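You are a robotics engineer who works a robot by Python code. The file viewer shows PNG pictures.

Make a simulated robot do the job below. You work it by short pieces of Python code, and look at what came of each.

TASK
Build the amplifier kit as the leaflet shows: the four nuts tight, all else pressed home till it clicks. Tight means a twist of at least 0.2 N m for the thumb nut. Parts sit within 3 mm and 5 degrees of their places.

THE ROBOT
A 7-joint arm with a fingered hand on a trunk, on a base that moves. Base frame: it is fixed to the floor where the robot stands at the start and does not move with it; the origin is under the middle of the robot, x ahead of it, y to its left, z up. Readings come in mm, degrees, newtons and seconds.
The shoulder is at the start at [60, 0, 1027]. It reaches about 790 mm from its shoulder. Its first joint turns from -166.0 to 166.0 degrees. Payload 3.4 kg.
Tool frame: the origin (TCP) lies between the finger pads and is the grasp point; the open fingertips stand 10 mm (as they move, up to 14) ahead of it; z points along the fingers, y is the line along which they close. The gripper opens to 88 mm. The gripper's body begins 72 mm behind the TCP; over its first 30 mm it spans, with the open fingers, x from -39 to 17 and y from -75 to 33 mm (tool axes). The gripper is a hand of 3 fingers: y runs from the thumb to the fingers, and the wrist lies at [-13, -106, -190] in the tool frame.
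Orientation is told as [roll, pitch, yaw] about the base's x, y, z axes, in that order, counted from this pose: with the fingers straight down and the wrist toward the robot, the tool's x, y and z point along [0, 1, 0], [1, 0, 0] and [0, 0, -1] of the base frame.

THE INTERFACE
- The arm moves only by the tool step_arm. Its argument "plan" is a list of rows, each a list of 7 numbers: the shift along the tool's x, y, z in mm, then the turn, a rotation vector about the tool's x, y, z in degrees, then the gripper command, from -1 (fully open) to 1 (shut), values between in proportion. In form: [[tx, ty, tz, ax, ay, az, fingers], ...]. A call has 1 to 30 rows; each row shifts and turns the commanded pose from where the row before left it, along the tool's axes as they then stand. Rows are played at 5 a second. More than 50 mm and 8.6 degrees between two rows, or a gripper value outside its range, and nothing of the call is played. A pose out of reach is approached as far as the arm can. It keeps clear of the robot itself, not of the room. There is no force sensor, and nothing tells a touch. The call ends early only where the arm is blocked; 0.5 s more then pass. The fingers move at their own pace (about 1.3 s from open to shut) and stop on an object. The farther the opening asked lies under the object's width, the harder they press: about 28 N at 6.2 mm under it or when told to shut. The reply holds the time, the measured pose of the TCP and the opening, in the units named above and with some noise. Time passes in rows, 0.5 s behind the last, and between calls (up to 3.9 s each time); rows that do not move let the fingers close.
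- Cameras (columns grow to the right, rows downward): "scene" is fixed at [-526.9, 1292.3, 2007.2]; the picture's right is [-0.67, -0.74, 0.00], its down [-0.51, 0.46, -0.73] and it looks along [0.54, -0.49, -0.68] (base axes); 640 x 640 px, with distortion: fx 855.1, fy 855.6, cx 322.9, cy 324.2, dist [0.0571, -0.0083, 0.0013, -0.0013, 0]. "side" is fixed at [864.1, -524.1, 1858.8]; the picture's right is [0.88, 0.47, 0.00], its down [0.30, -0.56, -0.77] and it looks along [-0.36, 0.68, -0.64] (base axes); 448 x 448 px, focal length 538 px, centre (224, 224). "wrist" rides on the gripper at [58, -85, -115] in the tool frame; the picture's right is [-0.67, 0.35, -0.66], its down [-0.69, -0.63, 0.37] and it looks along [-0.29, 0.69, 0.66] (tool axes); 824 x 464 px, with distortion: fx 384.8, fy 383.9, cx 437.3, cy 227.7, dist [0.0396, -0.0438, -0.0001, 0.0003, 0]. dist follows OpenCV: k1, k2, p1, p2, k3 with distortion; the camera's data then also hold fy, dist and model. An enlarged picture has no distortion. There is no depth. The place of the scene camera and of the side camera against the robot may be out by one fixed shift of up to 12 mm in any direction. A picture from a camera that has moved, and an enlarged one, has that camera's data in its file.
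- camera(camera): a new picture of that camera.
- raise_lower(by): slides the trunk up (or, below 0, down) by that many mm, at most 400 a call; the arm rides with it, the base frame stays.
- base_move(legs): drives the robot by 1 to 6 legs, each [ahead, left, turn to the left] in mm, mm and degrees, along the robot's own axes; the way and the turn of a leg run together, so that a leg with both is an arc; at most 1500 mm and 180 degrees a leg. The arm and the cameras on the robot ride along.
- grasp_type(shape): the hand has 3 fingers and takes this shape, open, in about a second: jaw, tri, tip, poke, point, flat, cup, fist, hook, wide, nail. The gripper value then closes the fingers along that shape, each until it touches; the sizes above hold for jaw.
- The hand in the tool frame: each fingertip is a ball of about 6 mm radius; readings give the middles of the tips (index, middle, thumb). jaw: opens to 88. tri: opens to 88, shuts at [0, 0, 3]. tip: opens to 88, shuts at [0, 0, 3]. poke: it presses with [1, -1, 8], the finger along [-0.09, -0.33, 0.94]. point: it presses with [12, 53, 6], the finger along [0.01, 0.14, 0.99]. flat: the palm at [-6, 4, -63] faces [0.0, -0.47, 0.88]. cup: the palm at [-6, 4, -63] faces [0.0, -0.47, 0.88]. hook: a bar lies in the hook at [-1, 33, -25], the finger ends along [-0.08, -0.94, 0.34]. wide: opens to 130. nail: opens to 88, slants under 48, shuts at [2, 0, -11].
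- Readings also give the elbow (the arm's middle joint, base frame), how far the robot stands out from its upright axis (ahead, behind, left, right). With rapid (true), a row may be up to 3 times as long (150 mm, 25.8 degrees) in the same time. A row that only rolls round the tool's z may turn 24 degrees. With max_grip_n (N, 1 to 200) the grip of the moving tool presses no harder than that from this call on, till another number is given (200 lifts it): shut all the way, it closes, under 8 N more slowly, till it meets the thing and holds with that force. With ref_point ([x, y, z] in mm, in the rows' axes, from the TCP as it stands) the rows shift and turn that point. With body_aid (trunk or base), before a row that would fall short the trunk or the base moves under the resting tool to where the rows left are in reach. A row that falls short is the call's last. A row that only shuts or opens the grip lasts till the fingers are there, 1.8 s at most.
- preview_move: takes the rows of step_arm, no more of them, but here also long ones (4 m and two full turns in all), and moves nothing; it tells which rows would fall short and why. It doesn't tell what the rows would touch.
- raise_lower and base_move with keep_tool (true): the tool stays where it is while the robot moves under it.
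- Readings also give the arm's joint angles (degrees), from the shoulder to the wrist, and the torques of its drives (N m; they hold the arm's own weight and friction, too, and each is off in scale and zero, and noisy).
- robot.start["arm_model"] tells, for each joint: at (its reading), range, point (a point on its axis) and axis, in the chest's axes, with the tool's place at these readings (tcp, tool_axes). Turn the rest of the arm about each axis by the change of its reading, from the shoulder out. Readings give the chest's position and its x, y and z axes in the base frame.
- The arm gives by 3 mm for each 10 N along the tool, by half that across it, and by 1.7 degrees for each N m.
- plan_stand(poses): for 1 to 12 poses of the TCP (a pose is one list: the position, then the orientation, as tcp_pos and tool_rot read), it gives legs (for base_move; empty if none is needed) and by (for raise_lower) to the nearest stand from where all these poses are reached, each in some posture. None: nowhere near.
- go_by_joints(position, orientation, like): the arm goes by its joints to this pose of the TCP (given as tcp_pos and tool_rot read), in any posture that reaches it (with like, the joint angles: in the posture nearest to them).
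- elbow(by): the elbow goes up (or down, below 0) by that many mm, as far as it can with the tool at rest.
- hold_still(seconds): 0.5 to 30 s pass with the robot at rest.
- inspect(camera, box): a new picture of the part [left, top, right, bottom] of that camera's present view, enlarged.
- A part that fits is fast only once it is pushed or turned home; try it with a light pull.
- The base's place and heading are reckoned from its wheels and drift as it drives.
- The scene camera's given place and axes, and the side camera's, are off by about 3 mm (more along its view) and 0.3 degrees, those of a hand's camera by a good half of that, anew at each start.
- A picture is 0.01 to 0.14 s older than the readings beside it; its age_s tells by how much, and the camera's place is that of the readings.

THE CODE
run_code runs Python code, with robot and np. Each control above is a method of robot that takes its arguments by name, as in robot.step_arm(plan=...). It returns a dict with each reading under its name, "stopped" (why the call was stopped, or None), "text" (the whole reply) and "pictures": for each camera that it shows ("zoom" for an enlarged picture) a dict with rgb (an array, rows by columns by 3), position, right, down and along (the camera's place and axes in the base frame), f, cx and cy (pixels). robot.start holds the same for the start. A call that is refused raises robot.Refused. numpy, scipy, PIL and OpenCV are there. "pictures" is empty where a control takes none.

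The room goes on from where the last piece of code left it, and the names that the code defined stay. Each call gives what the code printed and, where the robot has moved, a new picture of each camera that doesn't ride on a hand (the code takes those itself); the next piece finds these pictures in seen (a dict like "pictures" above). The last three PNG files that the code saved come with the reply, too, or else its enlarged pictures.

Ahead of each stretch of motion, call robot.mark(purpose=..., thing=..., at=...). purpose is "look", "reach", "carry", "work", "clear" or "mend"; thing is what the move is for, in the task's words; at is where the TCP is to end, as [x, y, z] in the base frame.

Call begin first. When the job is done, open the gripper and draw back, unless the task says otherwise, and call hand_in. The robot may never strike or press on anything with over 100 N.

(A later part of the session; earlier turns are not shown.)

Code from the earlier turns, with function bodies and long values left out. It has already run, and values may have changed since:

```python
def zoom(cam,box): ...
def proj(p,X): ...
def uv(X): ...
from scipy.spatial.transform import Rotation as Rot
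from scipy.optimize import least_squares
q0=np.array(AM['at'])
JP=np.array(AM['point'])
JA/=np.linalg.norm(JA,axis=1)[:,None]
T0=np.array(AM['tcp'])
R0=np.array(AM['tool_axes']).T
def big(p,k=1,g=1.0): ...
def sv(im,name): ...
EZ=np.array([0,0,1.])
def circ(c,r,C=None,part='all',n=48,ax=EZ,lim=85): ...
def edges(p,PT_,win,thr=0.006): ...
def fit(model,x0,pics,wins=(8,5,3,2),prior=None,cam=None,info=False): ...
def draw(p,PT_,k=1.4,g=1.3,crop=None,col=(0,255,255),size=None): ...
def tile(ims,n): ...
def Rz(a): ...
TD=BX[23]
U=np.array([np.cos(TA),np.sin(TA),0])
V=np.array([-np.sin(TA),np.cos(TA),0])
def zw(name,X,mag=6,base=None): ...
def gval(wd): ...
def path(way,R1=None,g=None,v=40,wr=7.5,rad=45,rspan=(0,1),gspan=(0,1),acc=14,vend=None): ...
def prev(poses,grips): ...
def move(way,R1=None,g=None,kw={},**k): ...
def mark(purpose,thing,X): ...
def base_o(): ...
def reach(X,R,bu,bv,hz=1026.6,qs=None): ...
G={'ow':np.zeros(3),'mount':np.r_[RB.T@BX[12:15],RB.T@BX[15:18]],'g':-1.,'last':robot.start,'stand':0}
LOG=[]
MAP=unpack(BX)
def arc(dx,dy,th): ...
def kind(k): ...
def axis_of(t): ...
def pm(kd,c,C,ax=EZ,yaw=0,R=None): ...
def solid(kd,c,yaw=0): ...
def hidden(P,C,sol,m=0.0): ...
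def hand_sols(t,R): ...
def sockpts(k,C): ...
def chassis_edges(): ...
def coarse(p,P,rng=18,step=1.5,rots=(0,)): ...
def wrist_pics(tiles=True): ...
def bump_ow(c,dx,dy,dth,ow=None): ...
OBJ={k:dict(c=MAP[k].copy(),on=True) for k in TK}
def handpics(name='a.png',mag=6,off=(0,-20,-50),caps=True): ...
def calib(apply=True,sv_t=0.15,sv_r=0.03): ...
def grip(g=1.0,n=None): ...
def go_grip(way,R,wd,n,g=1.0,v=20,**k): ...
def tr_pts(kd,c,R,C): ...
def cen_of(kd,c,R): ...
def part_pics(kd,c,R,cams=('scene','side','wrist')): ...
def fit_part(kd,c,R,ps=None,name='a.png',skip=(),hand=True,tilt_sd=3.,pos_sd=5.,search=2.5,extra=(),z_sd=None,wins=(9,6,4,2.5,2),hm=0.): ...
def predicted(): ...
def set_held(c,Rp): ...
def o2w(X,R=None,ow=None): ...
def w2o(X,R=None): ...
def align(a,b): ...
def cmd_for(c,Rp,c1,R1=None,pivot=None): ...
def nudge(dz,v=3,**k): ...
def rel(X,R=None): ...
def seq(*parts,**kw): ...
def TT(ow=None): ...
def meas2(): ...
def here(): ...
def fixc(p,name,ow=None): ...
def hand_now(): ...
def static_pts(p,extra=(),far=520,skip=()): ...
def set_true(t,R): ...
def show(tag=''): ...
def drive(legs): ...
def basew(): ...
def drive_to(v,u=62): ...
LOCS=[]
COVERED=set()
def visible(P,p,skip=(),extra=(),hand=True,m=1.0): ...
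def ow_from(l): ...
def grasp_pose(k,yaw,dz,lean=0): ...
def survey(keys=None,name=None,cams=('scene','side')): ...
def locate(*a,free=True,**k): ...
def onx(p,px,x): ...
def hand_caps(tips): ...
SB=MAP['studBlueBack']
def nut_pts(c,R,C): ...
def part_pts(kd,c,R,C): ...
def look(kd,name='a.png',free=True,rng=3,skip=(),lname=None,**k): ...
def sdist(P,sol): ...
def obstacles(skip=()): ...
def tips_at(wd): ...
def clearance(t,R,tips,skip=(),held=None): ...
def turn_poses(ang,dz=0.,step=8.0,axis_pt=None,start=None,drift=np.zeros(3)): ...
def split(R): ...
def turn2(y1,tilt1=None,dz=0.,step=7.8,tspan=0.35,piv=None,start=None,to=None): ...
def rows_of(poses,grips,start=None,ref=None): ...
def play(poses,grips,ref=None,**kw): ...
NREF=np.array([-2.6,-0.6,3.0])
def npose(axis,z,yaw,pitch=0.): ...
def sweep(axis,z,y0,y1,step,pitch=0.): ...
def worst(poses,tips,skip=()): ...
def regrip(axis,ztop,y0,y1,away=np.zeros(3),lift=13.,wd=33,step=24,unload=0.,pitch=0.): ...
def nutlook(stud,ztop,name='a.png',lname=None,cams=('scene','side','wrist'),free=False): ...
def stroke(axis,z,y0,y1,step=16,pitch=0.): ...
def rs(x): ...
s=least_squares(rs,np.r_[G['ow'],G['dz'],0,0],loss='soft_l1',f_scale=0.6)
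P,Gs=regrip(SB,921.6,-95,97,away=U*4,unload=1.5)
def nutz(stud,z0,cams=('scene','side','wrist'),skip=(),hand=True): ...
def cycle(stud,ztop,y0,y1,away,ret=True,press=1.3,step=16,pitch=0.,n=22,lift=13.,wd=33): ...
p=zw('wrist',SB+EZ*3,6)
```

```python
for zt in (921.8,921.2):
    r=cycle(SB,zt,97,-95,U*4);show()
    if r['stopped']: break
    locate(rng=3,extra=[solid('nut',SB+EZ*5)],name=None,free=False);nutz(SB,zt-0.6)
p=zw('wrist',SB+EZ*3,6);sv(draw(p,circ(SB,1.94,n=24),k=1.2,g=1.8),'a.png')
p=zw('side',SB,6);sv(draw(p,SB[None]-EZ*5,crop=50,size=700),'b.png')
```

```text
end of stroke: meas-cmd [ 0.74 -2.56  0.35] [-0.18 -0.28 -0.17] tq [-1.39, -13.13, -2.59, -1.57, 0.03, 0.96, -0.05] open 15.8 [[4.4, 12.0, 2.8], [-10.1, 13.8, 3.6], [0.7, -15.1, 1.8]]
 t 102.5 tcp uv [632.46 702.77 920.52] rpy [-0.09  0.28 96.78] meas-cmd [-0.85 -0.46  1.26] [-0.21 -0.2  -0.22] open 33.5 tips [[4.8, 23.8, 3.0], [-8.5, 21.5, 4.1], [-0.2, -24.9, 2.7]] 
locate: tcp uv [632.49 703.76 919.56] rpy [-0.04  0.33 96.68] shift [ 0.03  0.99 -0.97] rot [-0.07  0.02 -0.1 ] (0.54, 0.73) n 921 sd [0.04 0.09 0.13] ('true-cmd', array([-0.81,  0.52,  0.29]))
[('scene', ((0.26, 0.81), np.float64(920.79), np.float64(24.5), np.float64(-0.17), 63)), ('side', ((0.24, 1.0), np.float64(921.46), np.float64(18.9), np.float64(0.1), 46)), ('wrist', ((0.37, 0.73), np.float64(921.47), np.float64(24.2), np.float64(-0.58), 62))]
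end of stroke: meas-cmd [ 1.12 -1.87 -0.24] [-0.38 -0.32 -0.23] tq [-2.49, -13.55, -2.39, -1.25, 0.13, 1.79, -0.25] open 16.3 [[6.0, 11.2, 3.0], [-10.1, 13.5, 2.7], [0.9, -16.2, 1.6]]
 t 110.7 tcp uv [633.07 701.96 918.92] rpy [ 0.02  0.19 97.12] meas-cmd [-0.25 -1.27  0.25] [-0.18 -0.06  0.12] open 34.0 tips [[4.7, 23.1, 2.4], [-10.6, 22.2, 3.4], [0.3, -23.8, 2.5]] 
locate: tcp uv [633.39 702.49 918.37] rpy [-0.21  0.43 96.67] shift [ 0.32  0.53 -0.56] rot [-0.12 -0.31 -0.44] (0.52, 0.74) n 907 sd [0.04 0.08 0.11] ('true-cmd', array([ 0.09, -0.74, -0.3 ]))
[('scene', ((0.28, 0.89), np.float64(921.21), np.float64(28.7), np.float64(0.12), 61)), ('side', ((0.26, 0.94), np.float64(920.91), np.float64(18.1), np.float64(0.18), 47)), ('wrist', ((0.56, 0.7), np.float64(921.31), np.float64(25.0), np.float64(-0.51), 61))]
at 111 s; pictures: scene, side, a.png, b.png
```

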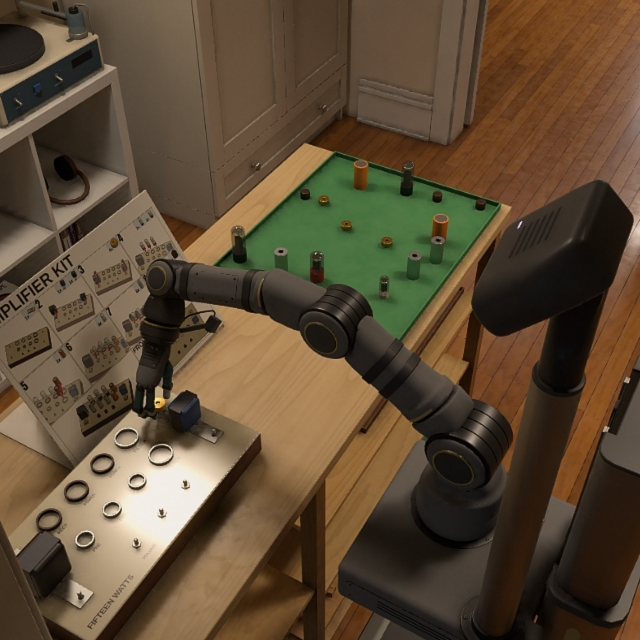

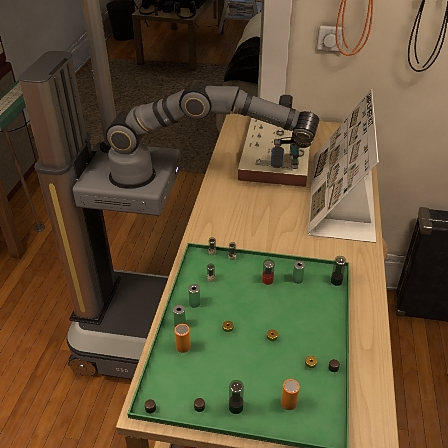

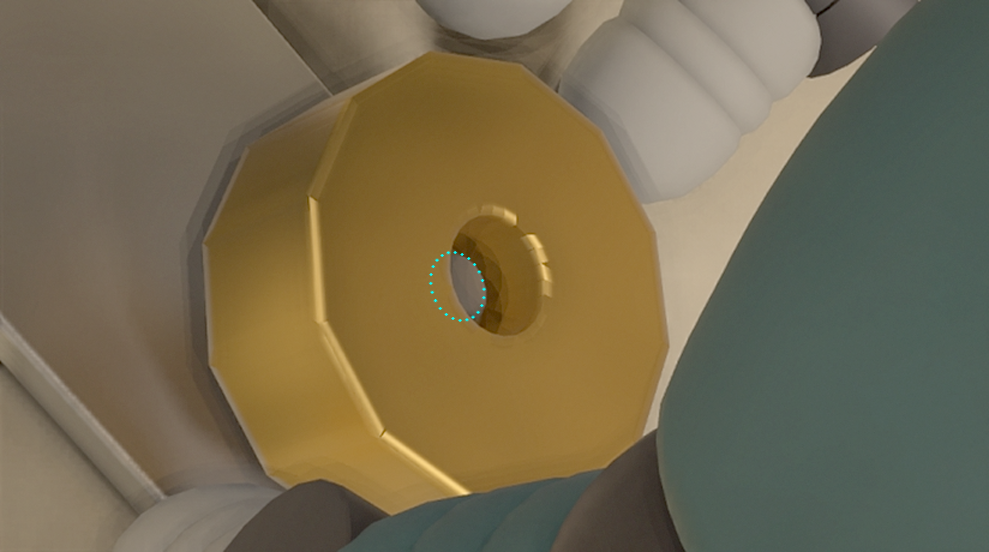

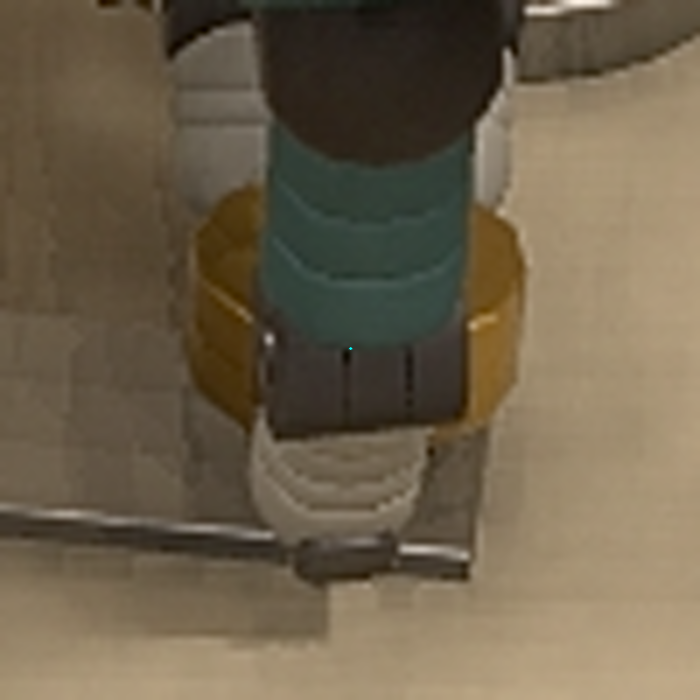

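```python
def jac(q):
    R=np.eye(3);t=np.zeros(3);P=[];A=[]
    for i in range(7):
        P.append(R@JP[i]+t);A.append(R@JA[i]);Ri=Rot.from_rotvec(JA[i]*np.radians(q[i]-q0[i])).as_matrix();t=R@(JP[i]-Ri@JP[i])+t;R=R@Ri
    tc=R@T0+t;Rt_=R@R0;c=tc+Rt_@NREF
    return np.array([np.r_[np.cross(a,(c-p_)/1000),a] for p_,a in zip(P,A)]),Rt_
def wrench(r1,r0):
    """force and moment that the hand puts on the part, chest axes"""
    J,_=jac(r1['joint angles']);d=np.array(r1['joint torques'])-np.array(r0['joint torques']);sd=np.array([.5,.7,.5,.35,.15,.15,.035])+0.1*abs(d);pr=np.array([30,30,30,.1,.1,2])
    A=np.vstack([J/sd[:,None],np.diag(1/pr)]);x=np.linalg.lstsq(A,np.r_[d/sd,np.zeros(6)],rcond=None)[0];C=np.sqrt(np.diag(np.linalg.inv(A.T@A)))
    return x,C
def nutyaw(stud,z):
    c0=np.r_[stud[:2],z];p=zw('wrist',c0-EZ*3,5);best=None
    for y0 in range(0,30,5):
        P0=nut_pts(c0,Rz(TD+y0),p['position']);P0=P0[visible(P0,p,hand=True,m=0.0)]
        def m(x,p):
            Q=Rz(x[0]);return np.hstack([(P0[:,:3]-c0)@Q.T+c0+x[1]*p['right']+x[2]*p['down'],P0[:,3:]@Q.T])
        x,st=fit(m,[0,0,0],[p],wins=(10,6,4,3),prior=[10,1,1]);e,n,wt=edges(p,m(x,p),3);sc=np.mean(np.exp(-(((proj(p,m(x,p)[:,:3])-e)*n).sum(1)/1.2)**2)*(wt>0))
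        if best is None or sc>best[0]: best=(round(float(sc),2),round(float((y0+x[0])%30),1),draw(p,m(x,p),crop=30,size=420,g=1.7))
    return best
def grip_turn(stud,ztop,y0,y1,press=1.3,step=16,pitch=0.,n=22):
    z=ztop-5;P=[npose(stud,z,y0,pitch)]*2;Gs=[G['g'],1.0]
    a,b=stroke(stud,z-press,y0,y1,step,pitch);r=play(P+a,Gs+b,ref=NREF,max_grip_n=n)
    print('end of stroke: meas-cmd',uv(meas2()[0]-G['cmd'][0]),np.degrees(Rot.from_matrix(meas2()[1]@G['cmd'][1].T).as_rotvec()),'tq',r['joint torques'],'open',r['gripper_width'],r['fingertips']);return r
y=nutyaw(SB,920.9);print(y[:2]);ims=[y[2]]
r1=grip_turn(SB,920.9,97,-95)
locate(rng=3,extra=[solid('nut',SB+EZ*4)],name=None,free=False);y=nutyaw(SB,920.4);print(y[:2]);ims.append(y[2])
r0=grip(gval(33));print(r0['joint torques'],wrench(r1,r0))
locate(rng=3,extra=[solid('nut',SB+EZ*4)],name=None,free=False);y=nutyaw(SB,920.4);print(y[:2]);ims.append(y[2]);nutz(SB,920.4)
sv(tile(ims,3),'a.png')
```

```text
(0.5, 25.9)
end of stroke: meas-cmd [ 0.58 -2.12 -0.94] [-0.28 -0.41 -0.17] tq [0.22, -13.15, -3.26, -1.3, -0.35, 1.34, -0.09] open 16.2 [[4.9, 11.8, 2.7], [-9.4, 13.8, 2.5], [-0.7, -16.1, 2.2]]
locate: tcp uv [639.14 700.52 912.33] rpy [  0.34  -0.36 -94.66] shift [ 0.05  0.51 -4.34] rot [ 0.01 -0.    0.51] (0.38, 0.68) n 76 sd [0.19 0.18 0.52] ('true-cmd', array([ 0.64, -1.61, -5.27]))
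(0.49, 2.5)
[-0.19, -13.94, -3.8, -1.75, -0.39, 0.03, 0.03] (array([-5.03, -0.43, -0.23,  0.01,  0.02, -0.06]), array([1.2 , 0.68, 1.12, 0.09, 0.1 , 0.09]))
locate: tcp uv [638.31 701.16 915.24] rpy [  0.24  -0.16 -94.55] shift [ 0.07  0.62 -1.5 ] rot [ 0.   -0.    0.41] (0.5, 0.69) n 86 sd [0.11 0.1  0.17] ('true-cmd', array([-0.19, -0.97, -2.36]))
(0.56, 28.1)
[('scene', ((0.54, 0.27), np.float64(920.47), np.float64(7.0), np.float64(-0.3), 95)), ('side', None), ('wrist', ((0.31, 0.86), np.float64(921.39), np.float64(27.8), np.float64(-0.69), 56))]
at 116 s; pictures: scene, side, a.png
```

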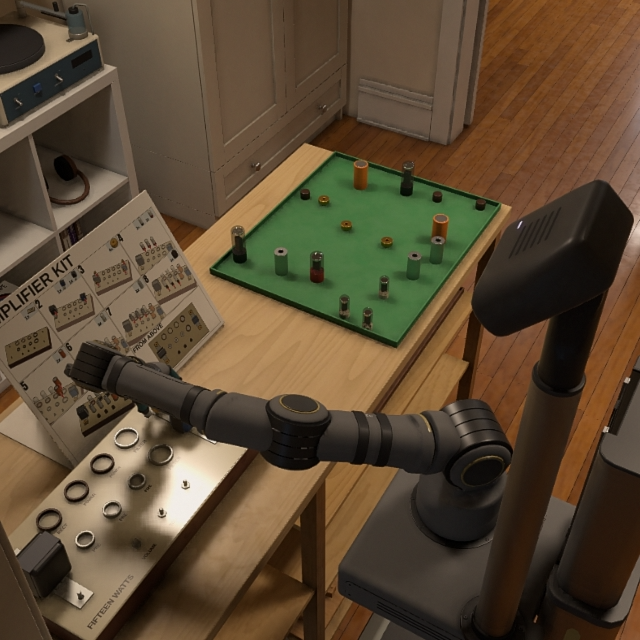

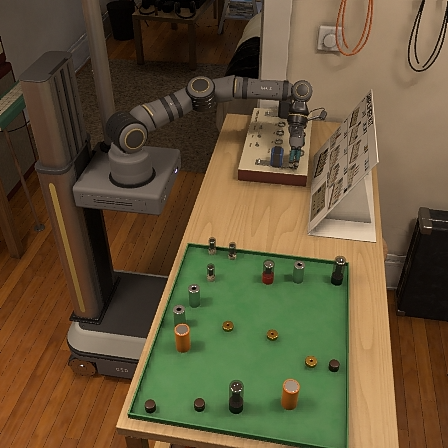

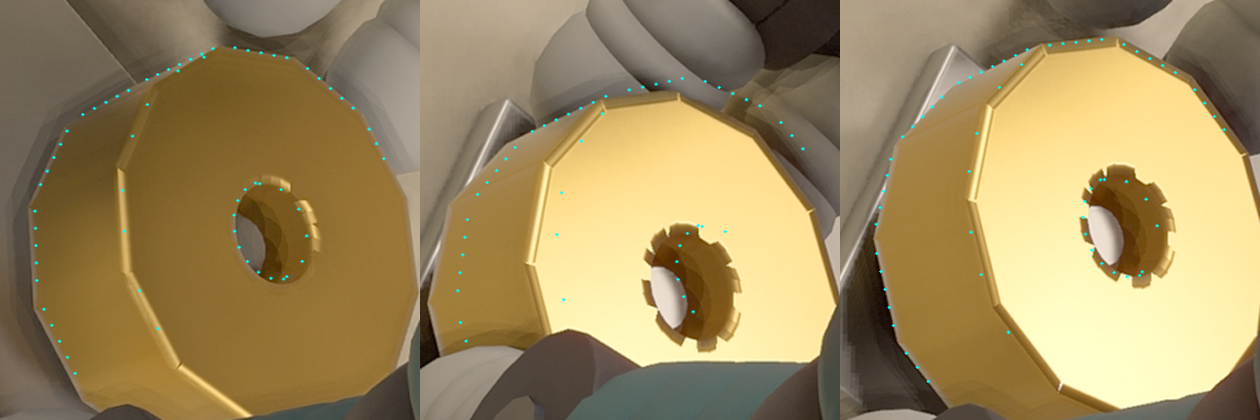

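```python
G['true']=None
P,Gs=regrip(SB,920.4,-95,97,away=U*4);P,Gs=P[1:-2],Gs[1:-2]
r=play(P[:6],Gs[:6],ref=NREF);show()
nutz(SB,920.4,('scene','side'))
p=zw('side',SB,6);q=zw('scene',SB,6);sv(np.hstack([draw(p,circ(np.r_[SB[:2],905.1],6,n=12),crop=30,size=700,g=1.6),draw(q,SB[None]-EZ*5,crop=80,size=700)]),'b.png')
r=play(P[6:],Gs[6:],ref=NREF);show()
```

```text
t 118.0 tcp uv [639.   704.73 931.58] rpy [-0.39  0.04  1.27] meas-cmd [-1.52 -0.83  0.18] [-0.39 -0.09  0.27] open 33.3 tips [[4.9, 21.5, 3.5], [-9.5, 22.0, 2.6], [0.1, -22.1, 2.0]] 
[('scene', ((0.28, 0.85), np.float64(920.64), np.float64(28.0), np.float64(-0.05), 68)), ('side', ((0.24, 0.89), np.float64(920.11), np.float64(28.5), np.float64(0.03), 102))]
 t 119.7 tcp uv [632.68 703.18 918.31] rpy [-0.04  0.04 97.17] meas-cmd [-0.63 -0.05 -0.09] [-0.02 -0.05  0.17] open 33.3 tips [[4.9, 21.5, 3.5], [-9.5, 22.0, 2.6], [0.1, -22.1, 2.0]]
at 120 s; pictures: scene, side, b.png
```

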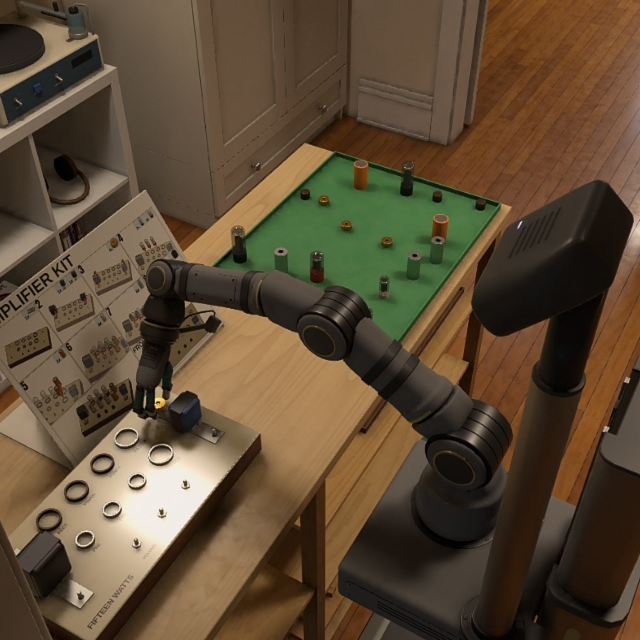

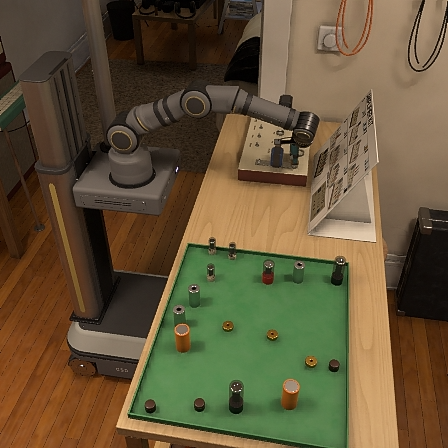

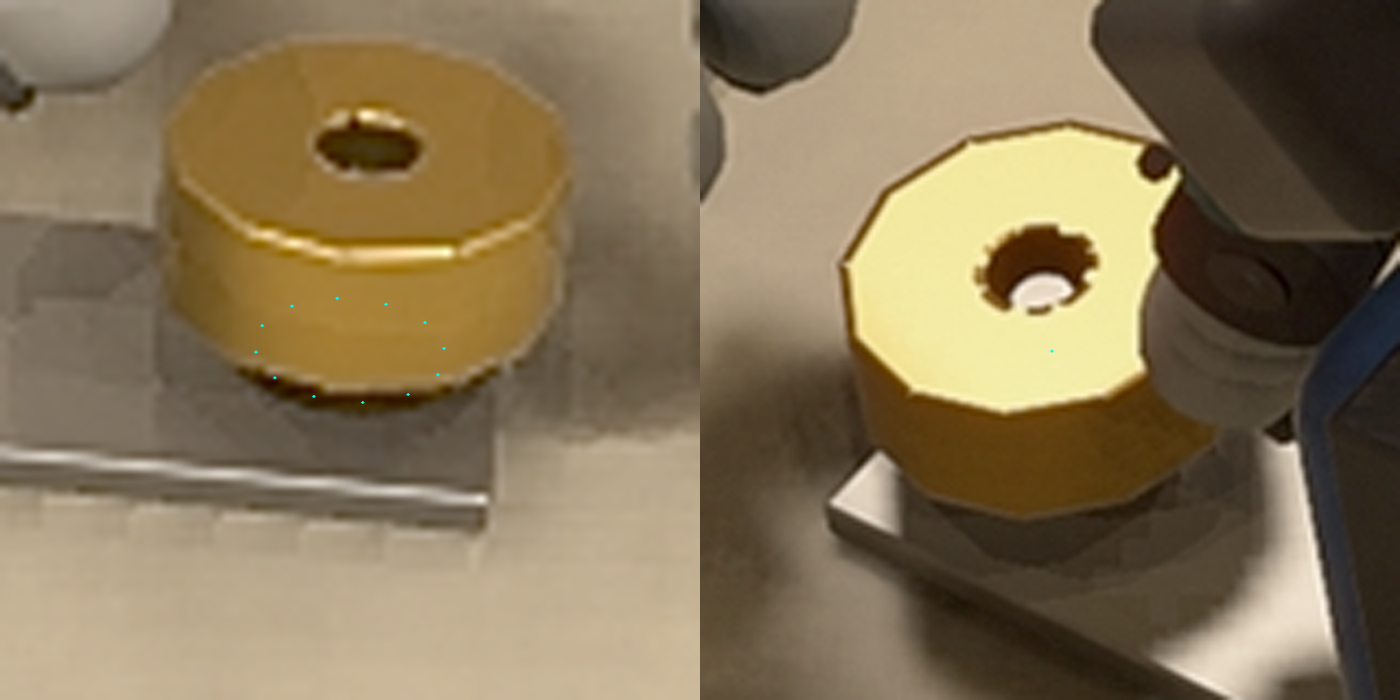

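```python
free97=G['last']
def wz(box=(345,225,495,340)):
    return big(zoom('wrist',box),0.5,1.6)
ims=[];z=920.2-5
r=play([npose(SB,z,97)]*2+[npose(SB,z-0.8,97)],[G['g'],1.,1.],ref=NREF,max_grip_n=200);ims.append(wz());print(r['joint torques'],r['gripper_width'])
y=97
for k in range(4):
    P=sweep(SB,z-0.8,y,y-48,12);y-=48;r=play(P,[1.]*len(P),ref=NREF);ims.append(wz())
    print(y,r['joint torques'],r['gripper_width'],r['fingertips'],np.degrees(Rot.from_matrix(meas2()[1]@G['cmd'][1].T).as_rotvec()),r['stopped'])
    if r['joint torques'][6]<-0.2 or abs(r['joint torques'][6])>0.25 or r['stopped']: break
sv(tile(ims,3),'a.png')
```

```text
[0.52, -14.8, -0.71, -4.22, 0.23, -0.74, -0.11] 17.0
49 [4.45, -12.78, -4.25, -5.44, -0.39, -2.14, -0.21] 13.4 [[3.6, 8.6, 1.5], [-14.0, 11.4, 3.5], [4.6, -13.0, 1.0]] [0.14 0.28 0.5 ] None
at 123 s; pictures: scene, side, a.png
```

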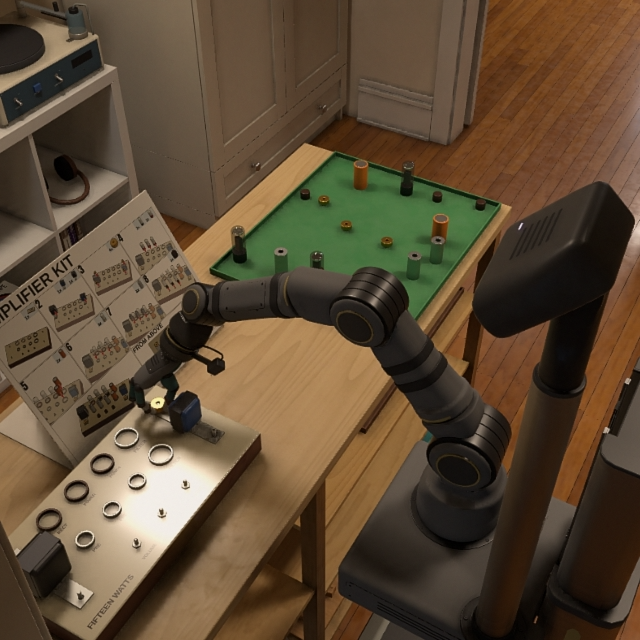

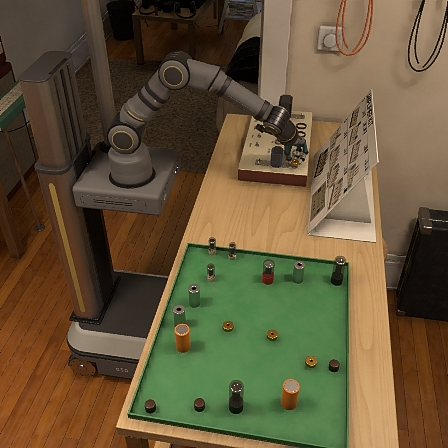

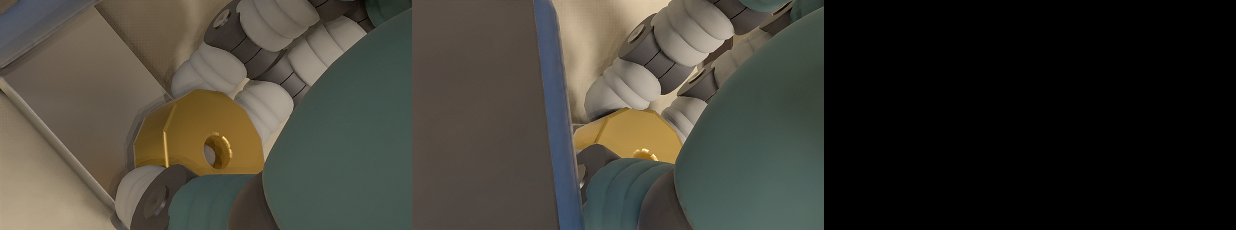

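```python
def greg(q):
    R=np.eye(3);t=np.zeros(3);P=[];A=[];Rs=[];ts=[]
    for i in range(7):
        P.append(R@JP[i]+t);A.append(R@JA[i]);Ri=Rot.from_rotvec(JA[i]*np.radians(q[i]-q0[i])).as_matrix();t=R@(JP[i]-Ri@JP[i])+t;R=R@Ri;Rs.append(R);ts.append(t)
    coms=[(JP[1]+JP[3])/2,JP[3],JP[3],(JP[3]+JP[5])/2,JP[5],JP[6],(JP[6]*.6+T0*.4)];Y=np.zeros((7,7))
    for j in range(1,7):
        c=Rs[j]@coms[j]+ts[j]
        for i in range(j+1): Y[i,j]=A[i]@np.cross((c-P[i])/1000,[0,0,9.81])
    return Y
def freereads(): return [r for r,m,cm,ow in LOG if r['gripper_width']>30 and r['fingertips'][0][1]>19 and not 31<r['time']<46]
FR=freereads();Ys=np.array([greg(r['joint angles']) for r in FR]);Ts=np.array([r['joint torques'] for r in FR]);print(len(FR))
def gm(x,Y): return (Y@x[:7])*x[7:14]+x[14:21]
s=least_squares(lambda x:np.r_[((gm(x,Ys)-Ts)/[.4,.5,.3,.2,.12,.12,.03]).ravel(),(x[:7]-.7)/1,(x[7:14]-1)/.08,x[14:]/.3],np.r_[np.ones(7)*.7,np.ones(7),np.zeros(7)]);GX=s.x;print(GX,(gm(GX,Ys)-Ts).std(0))
def wr(r=None):
    r=r or G['last'];x,C=wrench(r,{'joint torques':gm(GX,greg(r['joint angles']))});return x
for r,m,cm,ow in LOG:
    if r['time']>15 and r['gripper_width']<35: print(r['time'],r['gripper_width'],wr(r))
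HP=handpics('b.png',off=(0,0,-15),caps=False)
```

```text
13
[ 0.7   1.16  0.95  0.62  0.29  0.33  0.43  1.    1.09  0.96  0.94  0.94  1.05  1.   -0.22 -0.19 -0.48  0.03 -0.04 -0.02  0.01] [0.28 0.42 0.1  0.17 0.04 0.05 0.02]
15.7 24.9 [ 0.55  0.76  4.56  0.01 -0.01 -0.04]
17.0 24.4 [ 0.03  0.56  4.65  0.   -0.   -0.05]
18.2 24.7 [ 0.21  0.32  4.65  0.02  0.01 -0.  ]
19.9 25.1 [-1.44 -2.64 -0.63  0.    0.02 -0.28]
20.8 25.1 [ 1.48 -1.47 -5.42 -0.02 -0.   -0.2 ]
22.2 25.2 [ 0.37 -0.13  4.76  0.02  0.02 -0.04]
34.8 33.4 [ 0.18 -0.16  9.57 -0.02 -0.   -0.13]
37.2 33.4 [ 0.49 -0.2   9.45 -0.02 -0.01 -0.07]
42.4 33.3 [ 1.2   1.31  9.73  0.01 -0.   -0.02]
43.1 33.3 [ 1.21  1.43  9.5   0.01 -0.   -0.02]
45.0 33.4 [-0.71 -0.28 -2.88 -0.01 -0.01 -0.06]
57.2 16.2 [-0.08 -0.17 -0.04 -0.01 -0.   -0.  ]
62.6 15.1 [-0.03  0.4  -0.34 -0.02  0.01 -0.06]
64.7 15.4 [-0.2  -0.39  0.27  0.02 -0.    0.03]
66.1 15.4 [-0.01  0.16 -0.2  -0.    0.    0.02]
67.3 15.4 [ 2.07 -0.06 -4.13 -0.01  0.01 -0.01]
70.0 14.6 [ 0.02 -2.08 -3.32  0.    0.01 -0.  ]
73.0 15.0 [-2.11  0.15 -2.48  0.01  0.01 -0.11]
78.2 19.4 [ 0.07 -1.81  0.23  0.   -0.   -0.02]
81.3 15.4 [-5.7  -3.32 -0.33  0.01  0.02 -0.11]
85.7 34.2 [-0.15  0.29 -0.44 -0.02  0.01 -0.05]
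90.4 13.4 [-3.98  4.1   0.18 -0.01  0.   -0.08]
94.4 34.5 [-0.14 -0.01 -0.13 -0.   -0.   -0.01]
98.5 15.8 [-4.15  1.65 -1.02 -0.01 -0.   -0.09]
102.5 33.5 [-0.27 -0.35  0.01  0.02 -0.    0.02]
106.6 16.3 [-8.42  2.55  0.18 -0.   -0.   -0.01]
110.7 34.0 [-0.31  0.05  0.14 -0.02  0.01  0.02]
114.6 16.2 [-4.93 -0.19 -0.13  0.02  0.02 -0.06]
116.1 33.8 [-0.02  0.21  0.1   0.01  0.   -0.01]
118.0 33.3 [ 1.19  0.06 -0.93  0.01  0.01  0.06]
119.7 33.3 [-0.05 -0.4  -0.    0.01 -0.    0.03]
121.5 17.0 [ 3.49 -0.85 -0.43 -0.   -0.01  0.01]
122.9 13.4 [ 5.61 -7.3   0.77 -0.   -0.01 -0.08]
at 123 s; pictures: b.png
```

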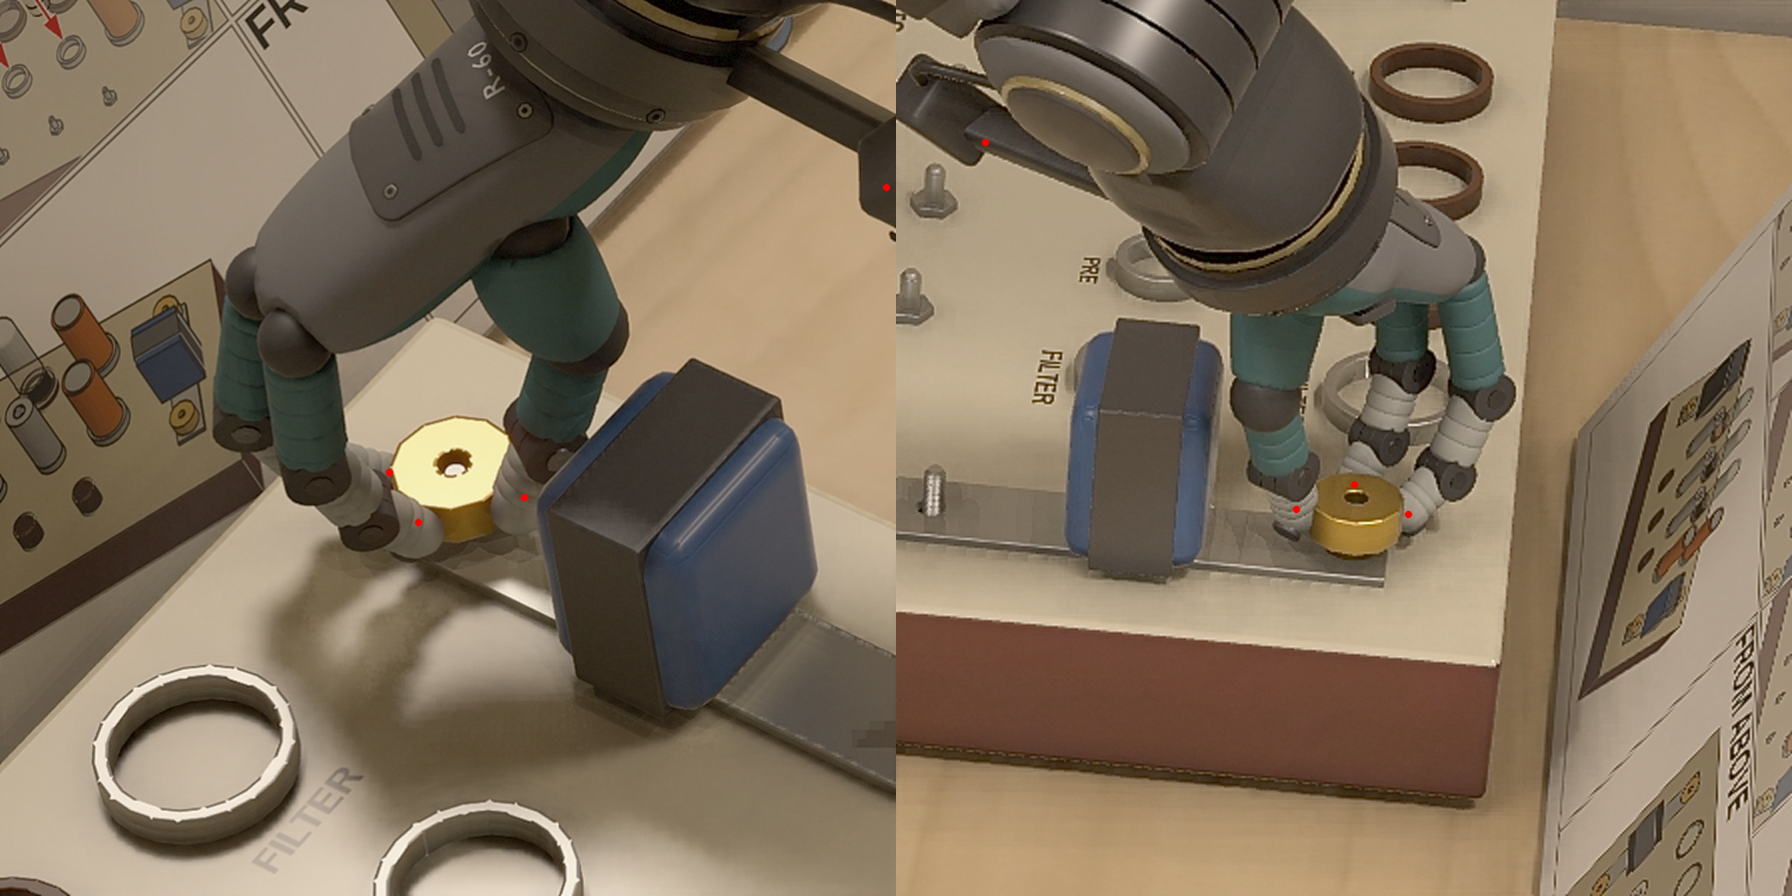

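```python
def nutyaw2(stud,z,cam='scene',hand=True):
    c0=np.r_[stud[:2],z];p=zw(cam,c0-EZ*3,6 if cam!='wrist' else 5);res=[]
    for y0 in np.arange(0,30,2.5):
        P0=nut_pts(c0,Rz(TD+y0),p['position']);P0=P0[visible(P0,p,hand=hand,m=0.0)]
        m=lambda x,p:np.hstack([P0[:,:3]+x[0]*p['right']+x[1]*p['down'],P0[:,3:]])
        k=p['f']/np.linalg.norm(c0-p['position'])
        x,st=fit(m,[0,0],[p],wins=(max(3,k),max(2,k/2),max(2,k/4)),prior=[1,1]);e,n,wt=edges(p,m(x,p),max(2,k/3));r=((proj(p,m(x,p)[:,:3])-e)*n).sum(1)/k
        res.append((float(np.mean(np.exp(-(r/0.15)**2)*(wt>0))),y0,draw(p,m(x,p),crop=12,size=420,g=1.3)))
    sc=np.array([a[0] for a in res]);ph=np.angle((sc*np.exp(2j*np.pi*np.arange(12)/12)).sum())/2/np.pi*30%30
    return round(ph,1),round(sc.max(),2),round(sc.min(),2),res[int(sc.argmax())][2]
ims=[]
for cam in('scene','side'):
    y=nutyaw2(SB,920.2,cam);print(cam,y[:3]);ims.append(y[3])
nutz(SB,920.2,('scene','side'));sv(tile(ims,2),'a.png')
```

```text
scene (np.float64(6.0), np.float64(0.56), np.float64(0.38))
side (np.float64(1.8), np.float64(0.41), np.float64(0.27))
[('scene', ((0.3, 0.85), np.float64(920.63), np.float64(4.8), np.float64(0.17), 54)), ('side', ((0.36, 0.9), np.float64(920.1), np.float64(24.8), np.float64(0.16), 61))]
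at 123 s; pictures: a.png
```

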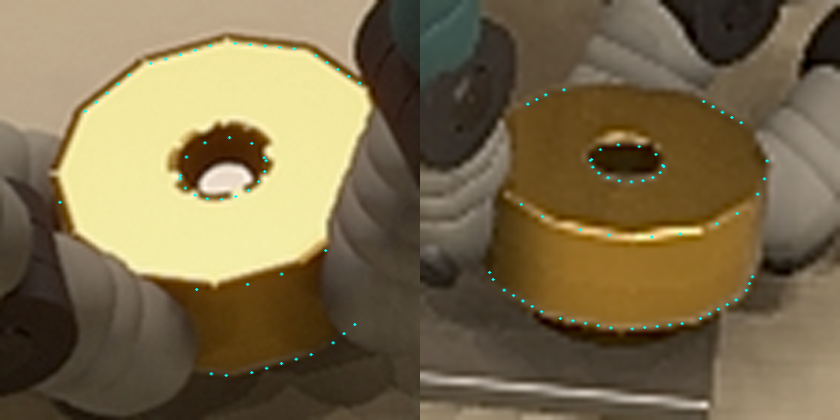

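```python
ims=[]
def turn_watch(stud,z,y,yend,chunk=36,pitch=0.,lim=-0.3,cam='scene',**kw):
    ims=[];last=None
    while y>yend+1e-6:
        y1=max(yend,y-chunk);P=sweep(stud,z,y,y1,12,pitch);y=y1;r=play(P,[1.]*len(P),ref=NREF,**kw);x=wr(r);ny=nutyaw2(stud,920.1,cam) if cam else (0,0,0,None)
        print(round(y),'F,M',x,'nut yaw',ny[:3],'rel',round((ny[0]-y)%30,1),r['gripper_width'],r['fingertips'],r['stopped'] or '')
        if cam: ims.append(ny[3])
        if x[5]<lim or r['stopped']: break
    if ims: sv(tile(ims,4),'a.png')
    return y
y=turn_watch(SB,z-0.8,49,-59,lim=-0.2,max_grip_n=22)
```

```text
13 F,M [  3.7  -10.95  -2.22   0.    -0.01  -0.02] nut yaw (np.float64(11.4), np.float64(0.55), np.float64(0.32)) rel 28.4 12.5 [[5.7, 4.9, 0.7], [-14.2, 13.2, 2.7], [-2.2, -14.6, 2.2]] 
-23 F,M [ -7.76 -11.84  -1.62   0.     0.02  -0.05] nut yaw (np.float64(9.2), np.float64(0.73), np.float64(0.3)) rel 2.2 13.1 [[5.7, 4.9, 0.7], [-14.5, 14.3, 2.1], [-2.2, -14.0, 1.3]] 
-59 F,M [-15.3   -7.02  -1.08   0.01   0.02  -0.1 ] nut yaw (np.float64(0.7), np.float64(0.45), np.float64(0.2)) rel 29.7 13.1 [[5.7, 4.9, 0.7], [-14.5, 14.3, 2.1], [-0.9, -14.6, 0.7]]
at 126 s; pictures: scene, side, a.png
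```

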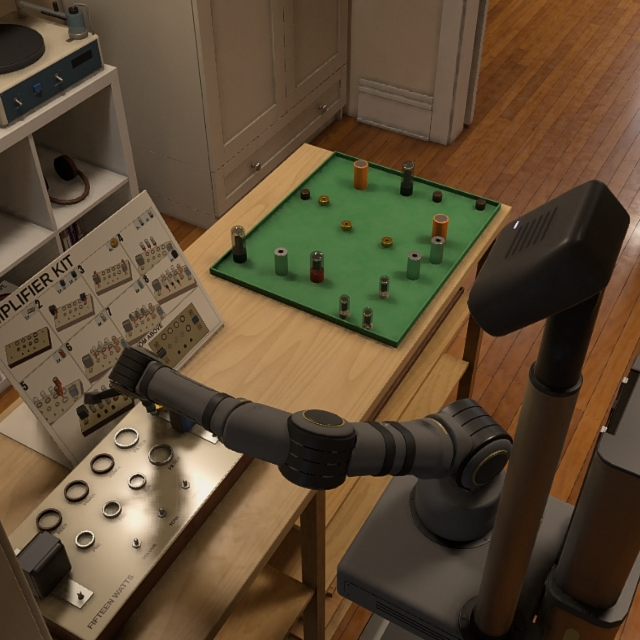

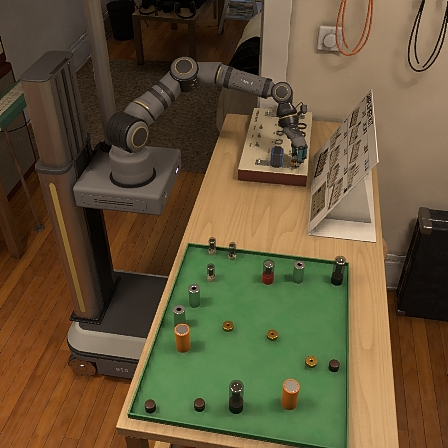

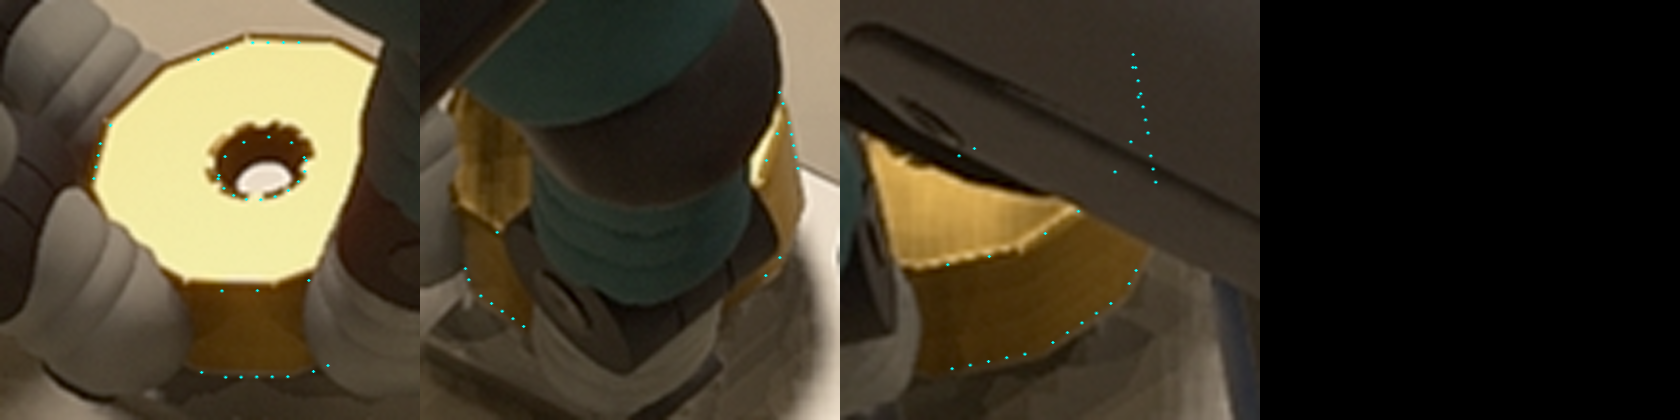

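```python
r1=G['last'];NREF=np.array([-0.8,-0.8,3.0])
P,Gs=regrip(SB,920.0,-59,97,away=U*4);P,Gs=P[:-2],Gs[:-2]
r=play(P[:6],Gs[:6],ref=NREF);show()
nutz(SB,920.0,('scene','side'));print([nutyaw2(SB,920.0,c_)[:3] for c_ in('scene','side')])
def chassis_check(keys=('s_rect','s_pw1','s_pre1','s_pre2','s_capF','s_capB','k1','k3'),cams=('scene','side')):
    ps=[]
    for cam in cams:
        for k in keys:
            if k in COVERED: continue
            p=zw(cam,MAP[k]);P=sockpts(k,p['position']);p['P']=P[visible(P,p)]
            if len(p['P'])>8: ps.append(p)
    c=MAP['s_pre2']
    def m(x,p):
        Q=Rz(x[2]);return np.hstack([(p['P'][:,:3]-c)@Q.T+c+U*x[0]+V*x[1],p['P'][:,3:]@Q.T])
    x,st=fit(m,[0,0,0],ps,wins=(8,5,3,2));print('chassis shift u,v,yaw',x,st);return x
chassis_check()
r=play(P[6:],Gs[6:],ref=NREF);show()
locate(rng=3,extra=[solid('nut',SB+EZ*4)],name=None,free=False);t,R=here();print('nut in hand',R.T@(np.r_[SB[:2],920]-t))
```

```text
t 129.0 tcp uv [640.4  703.77 930.44] rpy [-0.36 -0.02  7.98] meas-cmd [-0.24 -0.09 -0.56] [-0.31 -0.17  0.12] open 33.7 tips [[4.4, 23.1, 4.6], [-10.0, 22.3, 3.6], [0.4, -24.4, 2.3]] 
[('scene', ((0.28, 0.86), np.float64(920.3), np.float64(7.0), np.float64(0.1), 79)), ('side', ((0.32, 0.9), np.float64(919.77), np.float64(9.1), np.float64(-0.13), 102))]
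[(np.float64(6.5), np.float64(0.6), np.float64(0.33)), (np.float64(3.4), np.float64(0.37), np.float64(0.28))]
chassis shift u,v,yaw [-0.02 -0.13 -0.02] (0.4, 0.79)
 t 130.6 tcp uv [633.91 703.87 919.63] rpy [-0.1   0.06 96.97] meas-cmd [-1.15  0.22  1.63] [-0.02 -0.12 -0.03] open 33.7 tips [[4.4, 23.1, 4.6], [-10.0, 22.3, 3.6], [0.4, -24.4, 2.3]] 
locate: tcp uv [634.87 704.03 917.25] rpy [ 0.35 -0.19 97.04] shift [ 0.96  0.17 -2.38] rot [0.04 0.51 0.07] (0.55, 0.69) n 929 sd [0.06 0.08 0.13] ('true-cmd', array([-0.2 ,  0.38, -0.75]))
nut in hand [-0.93 -1.19 -2.76]
at 131 s; pictures: scene, side, 1402_zoom.png, 1403_zoom.png, 1404_zoom.png
```

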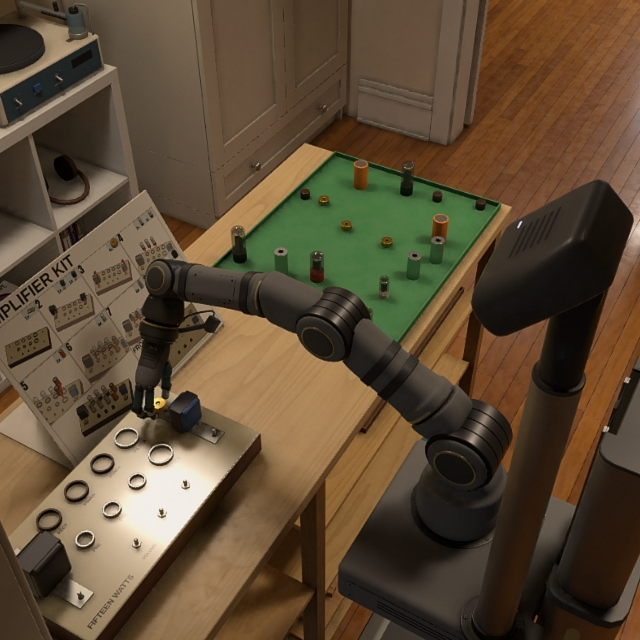

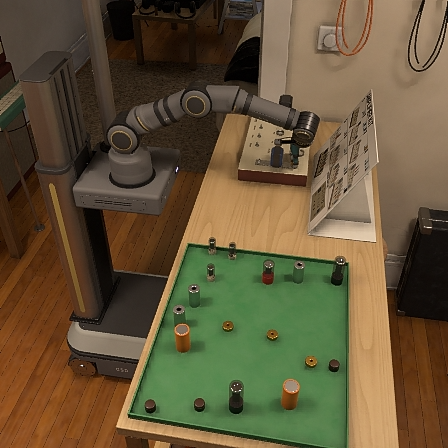

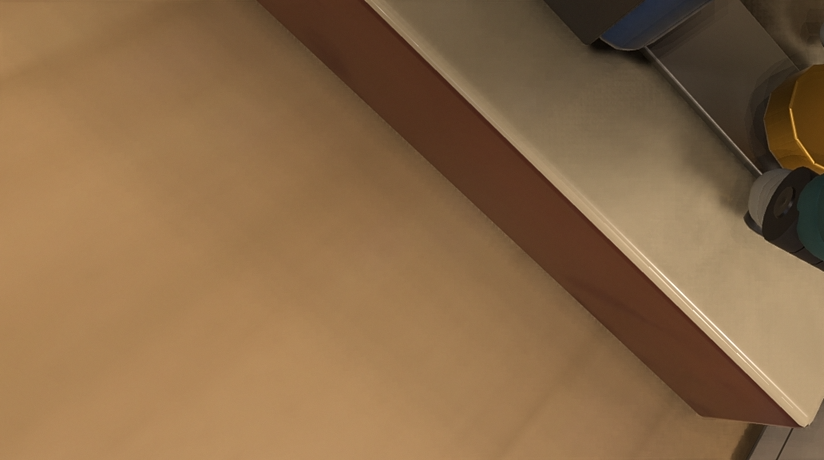

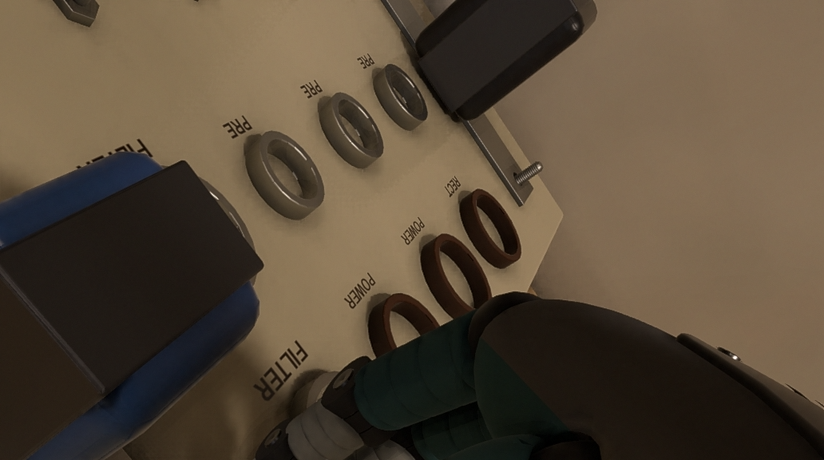

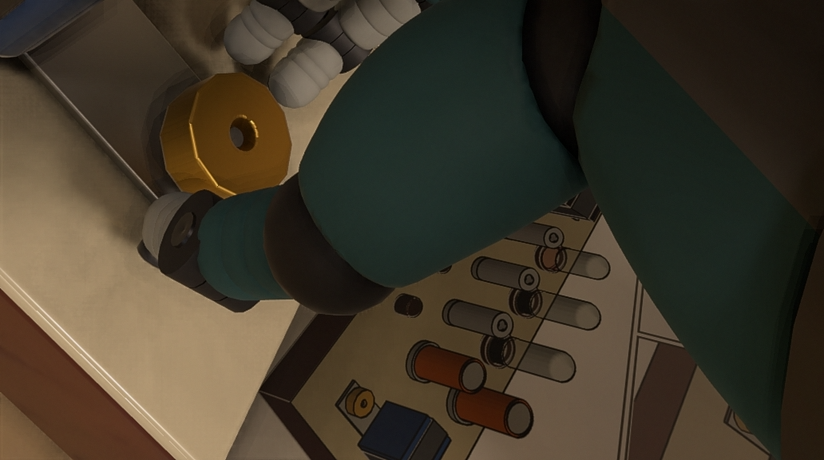

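```python
z=920.0-5
r=play([npose(SB,z,97)]*2+[npose(SB,z-0.5,97)],[G['g'],1.,1.],ref=NREF,max_grip_n=20);print(wr(r),r['gripper_width'],r['fingertips'],nutyaw2(SB,920.0)[:3])
y=turn_watch(SB,z-0.5,97,1,chunk=24,lim=-0.2)
```

```text
[ 2.09 -1.1  -0.27  0.01  0.    0.03] 17.0 [[5.2, 12.1, 3.5], [-10.5, 12.4, 3.1], [0.5, -17.9, 1.6]] (np.float64(3.9), np.float64(0.41), np.float64(0.34))
73 F,M [ 2.35 -2.53 -1.34  0.   -0.01 -0.09] nut yaw (np.float64(19.6), np.float64(0.64), np.float64(0.31)) rel 6.6 17.0 [[5.2, 12.1, 3.5], [-10.4, 13.1, 3.1], [-0.5, -17.2, 1.7]] 
49 F,M [ 1.46 -3.02 -0.75  0.01  0.01 -0.05] nut yaw (np.float64(26.8), np.float64(0.56), np.float64(0.33)) rel 7.8 16.6 [[5.2, 12.1, 3.5], [-9.4, 12.9, 2.3], [1.0, -17.0, 1.2]] 
25 F,M [-0.93 -4.96  0.28 -0.01 -0.01 -0.07] nut yaw (np.float64(0.2), np.float64(0.66), np.float64(0.4)) rel 5.2 16.2 [[5.2, 12.1, 3.5], [-9.6, 12.9, 3.2], [1.0, -17.0, 1.2]] 
1 F,M [ 0.55 -3.82  0.21 -0.   -0.   -0.06] nut yaw (np.float64(3.3), np.float64(0.49), np.float64(0.32)) rel 2.3 16.2 [[3.7, 12.3, 2.8], [-9.0, 13.6, 3.3], [1.0, -17.0, 1.2]]
at 136 s; pictures: scene, side, a.png
```

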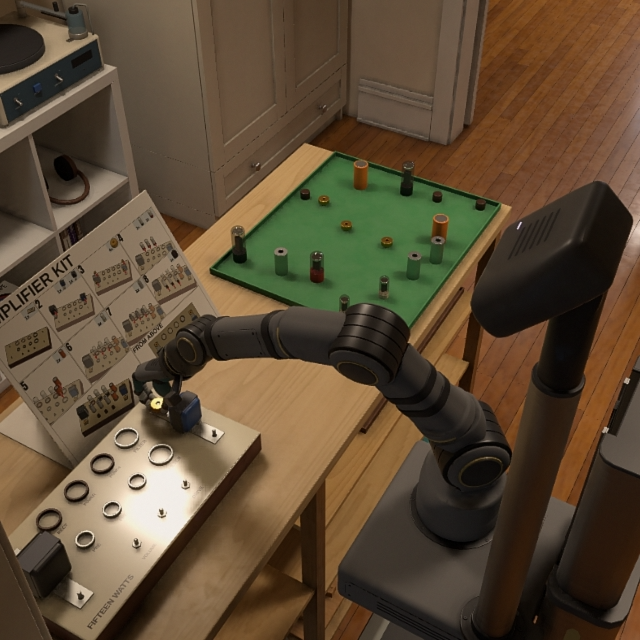

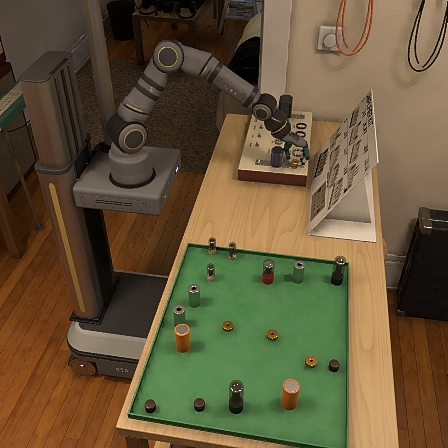

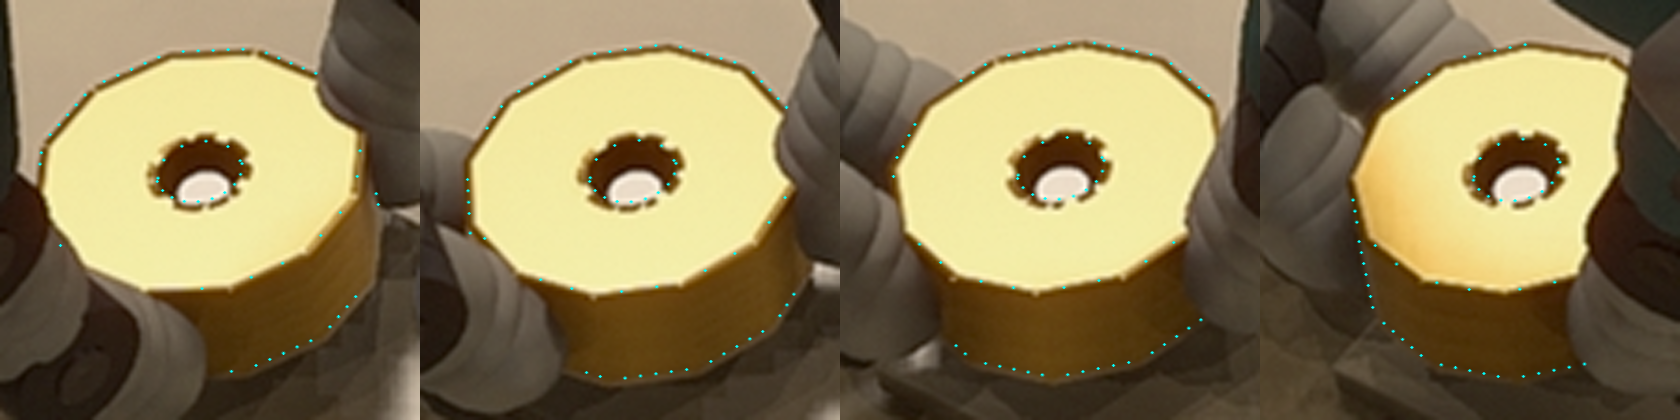

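```python
nutz(SB,919.8,('scene','side'))
y=turn_watch(SB,z-0.5,1,-95,chunk=48,lim=-0.2,cam=None);sv(wz(),'a.png')
```

```text
[('scene', ((0.37, 0.85), np.float64(919.91), np.float64(3.8), np.float64(0.07), 47)), ('side', ((0.34, 0.89), np.float64(919.49), np.float64(0.2), np.float64(0.18), 65))]
-47 F,M [-5.81 -1.8   1.82 -0.01  0.02 -0.09] nut yaw (0, 0, 0) rel 17 15.7 [[3.7, 12.3, 2.8], [-10.2, 13.1, 4.5], [0.2, -16.4, 1.5]] 
-95 F,M [-6.01  1.32  0.87 -0.01  0.01 -0.01] nut yaw (0, 0, 0) rel 5 15.5 [[6.0, 11.1, 3.4], [-9.3, 12.7, 3.8], [-0.6, -17.7, 2.1]]
at 139 s; pictures: scene, side, a.png
```

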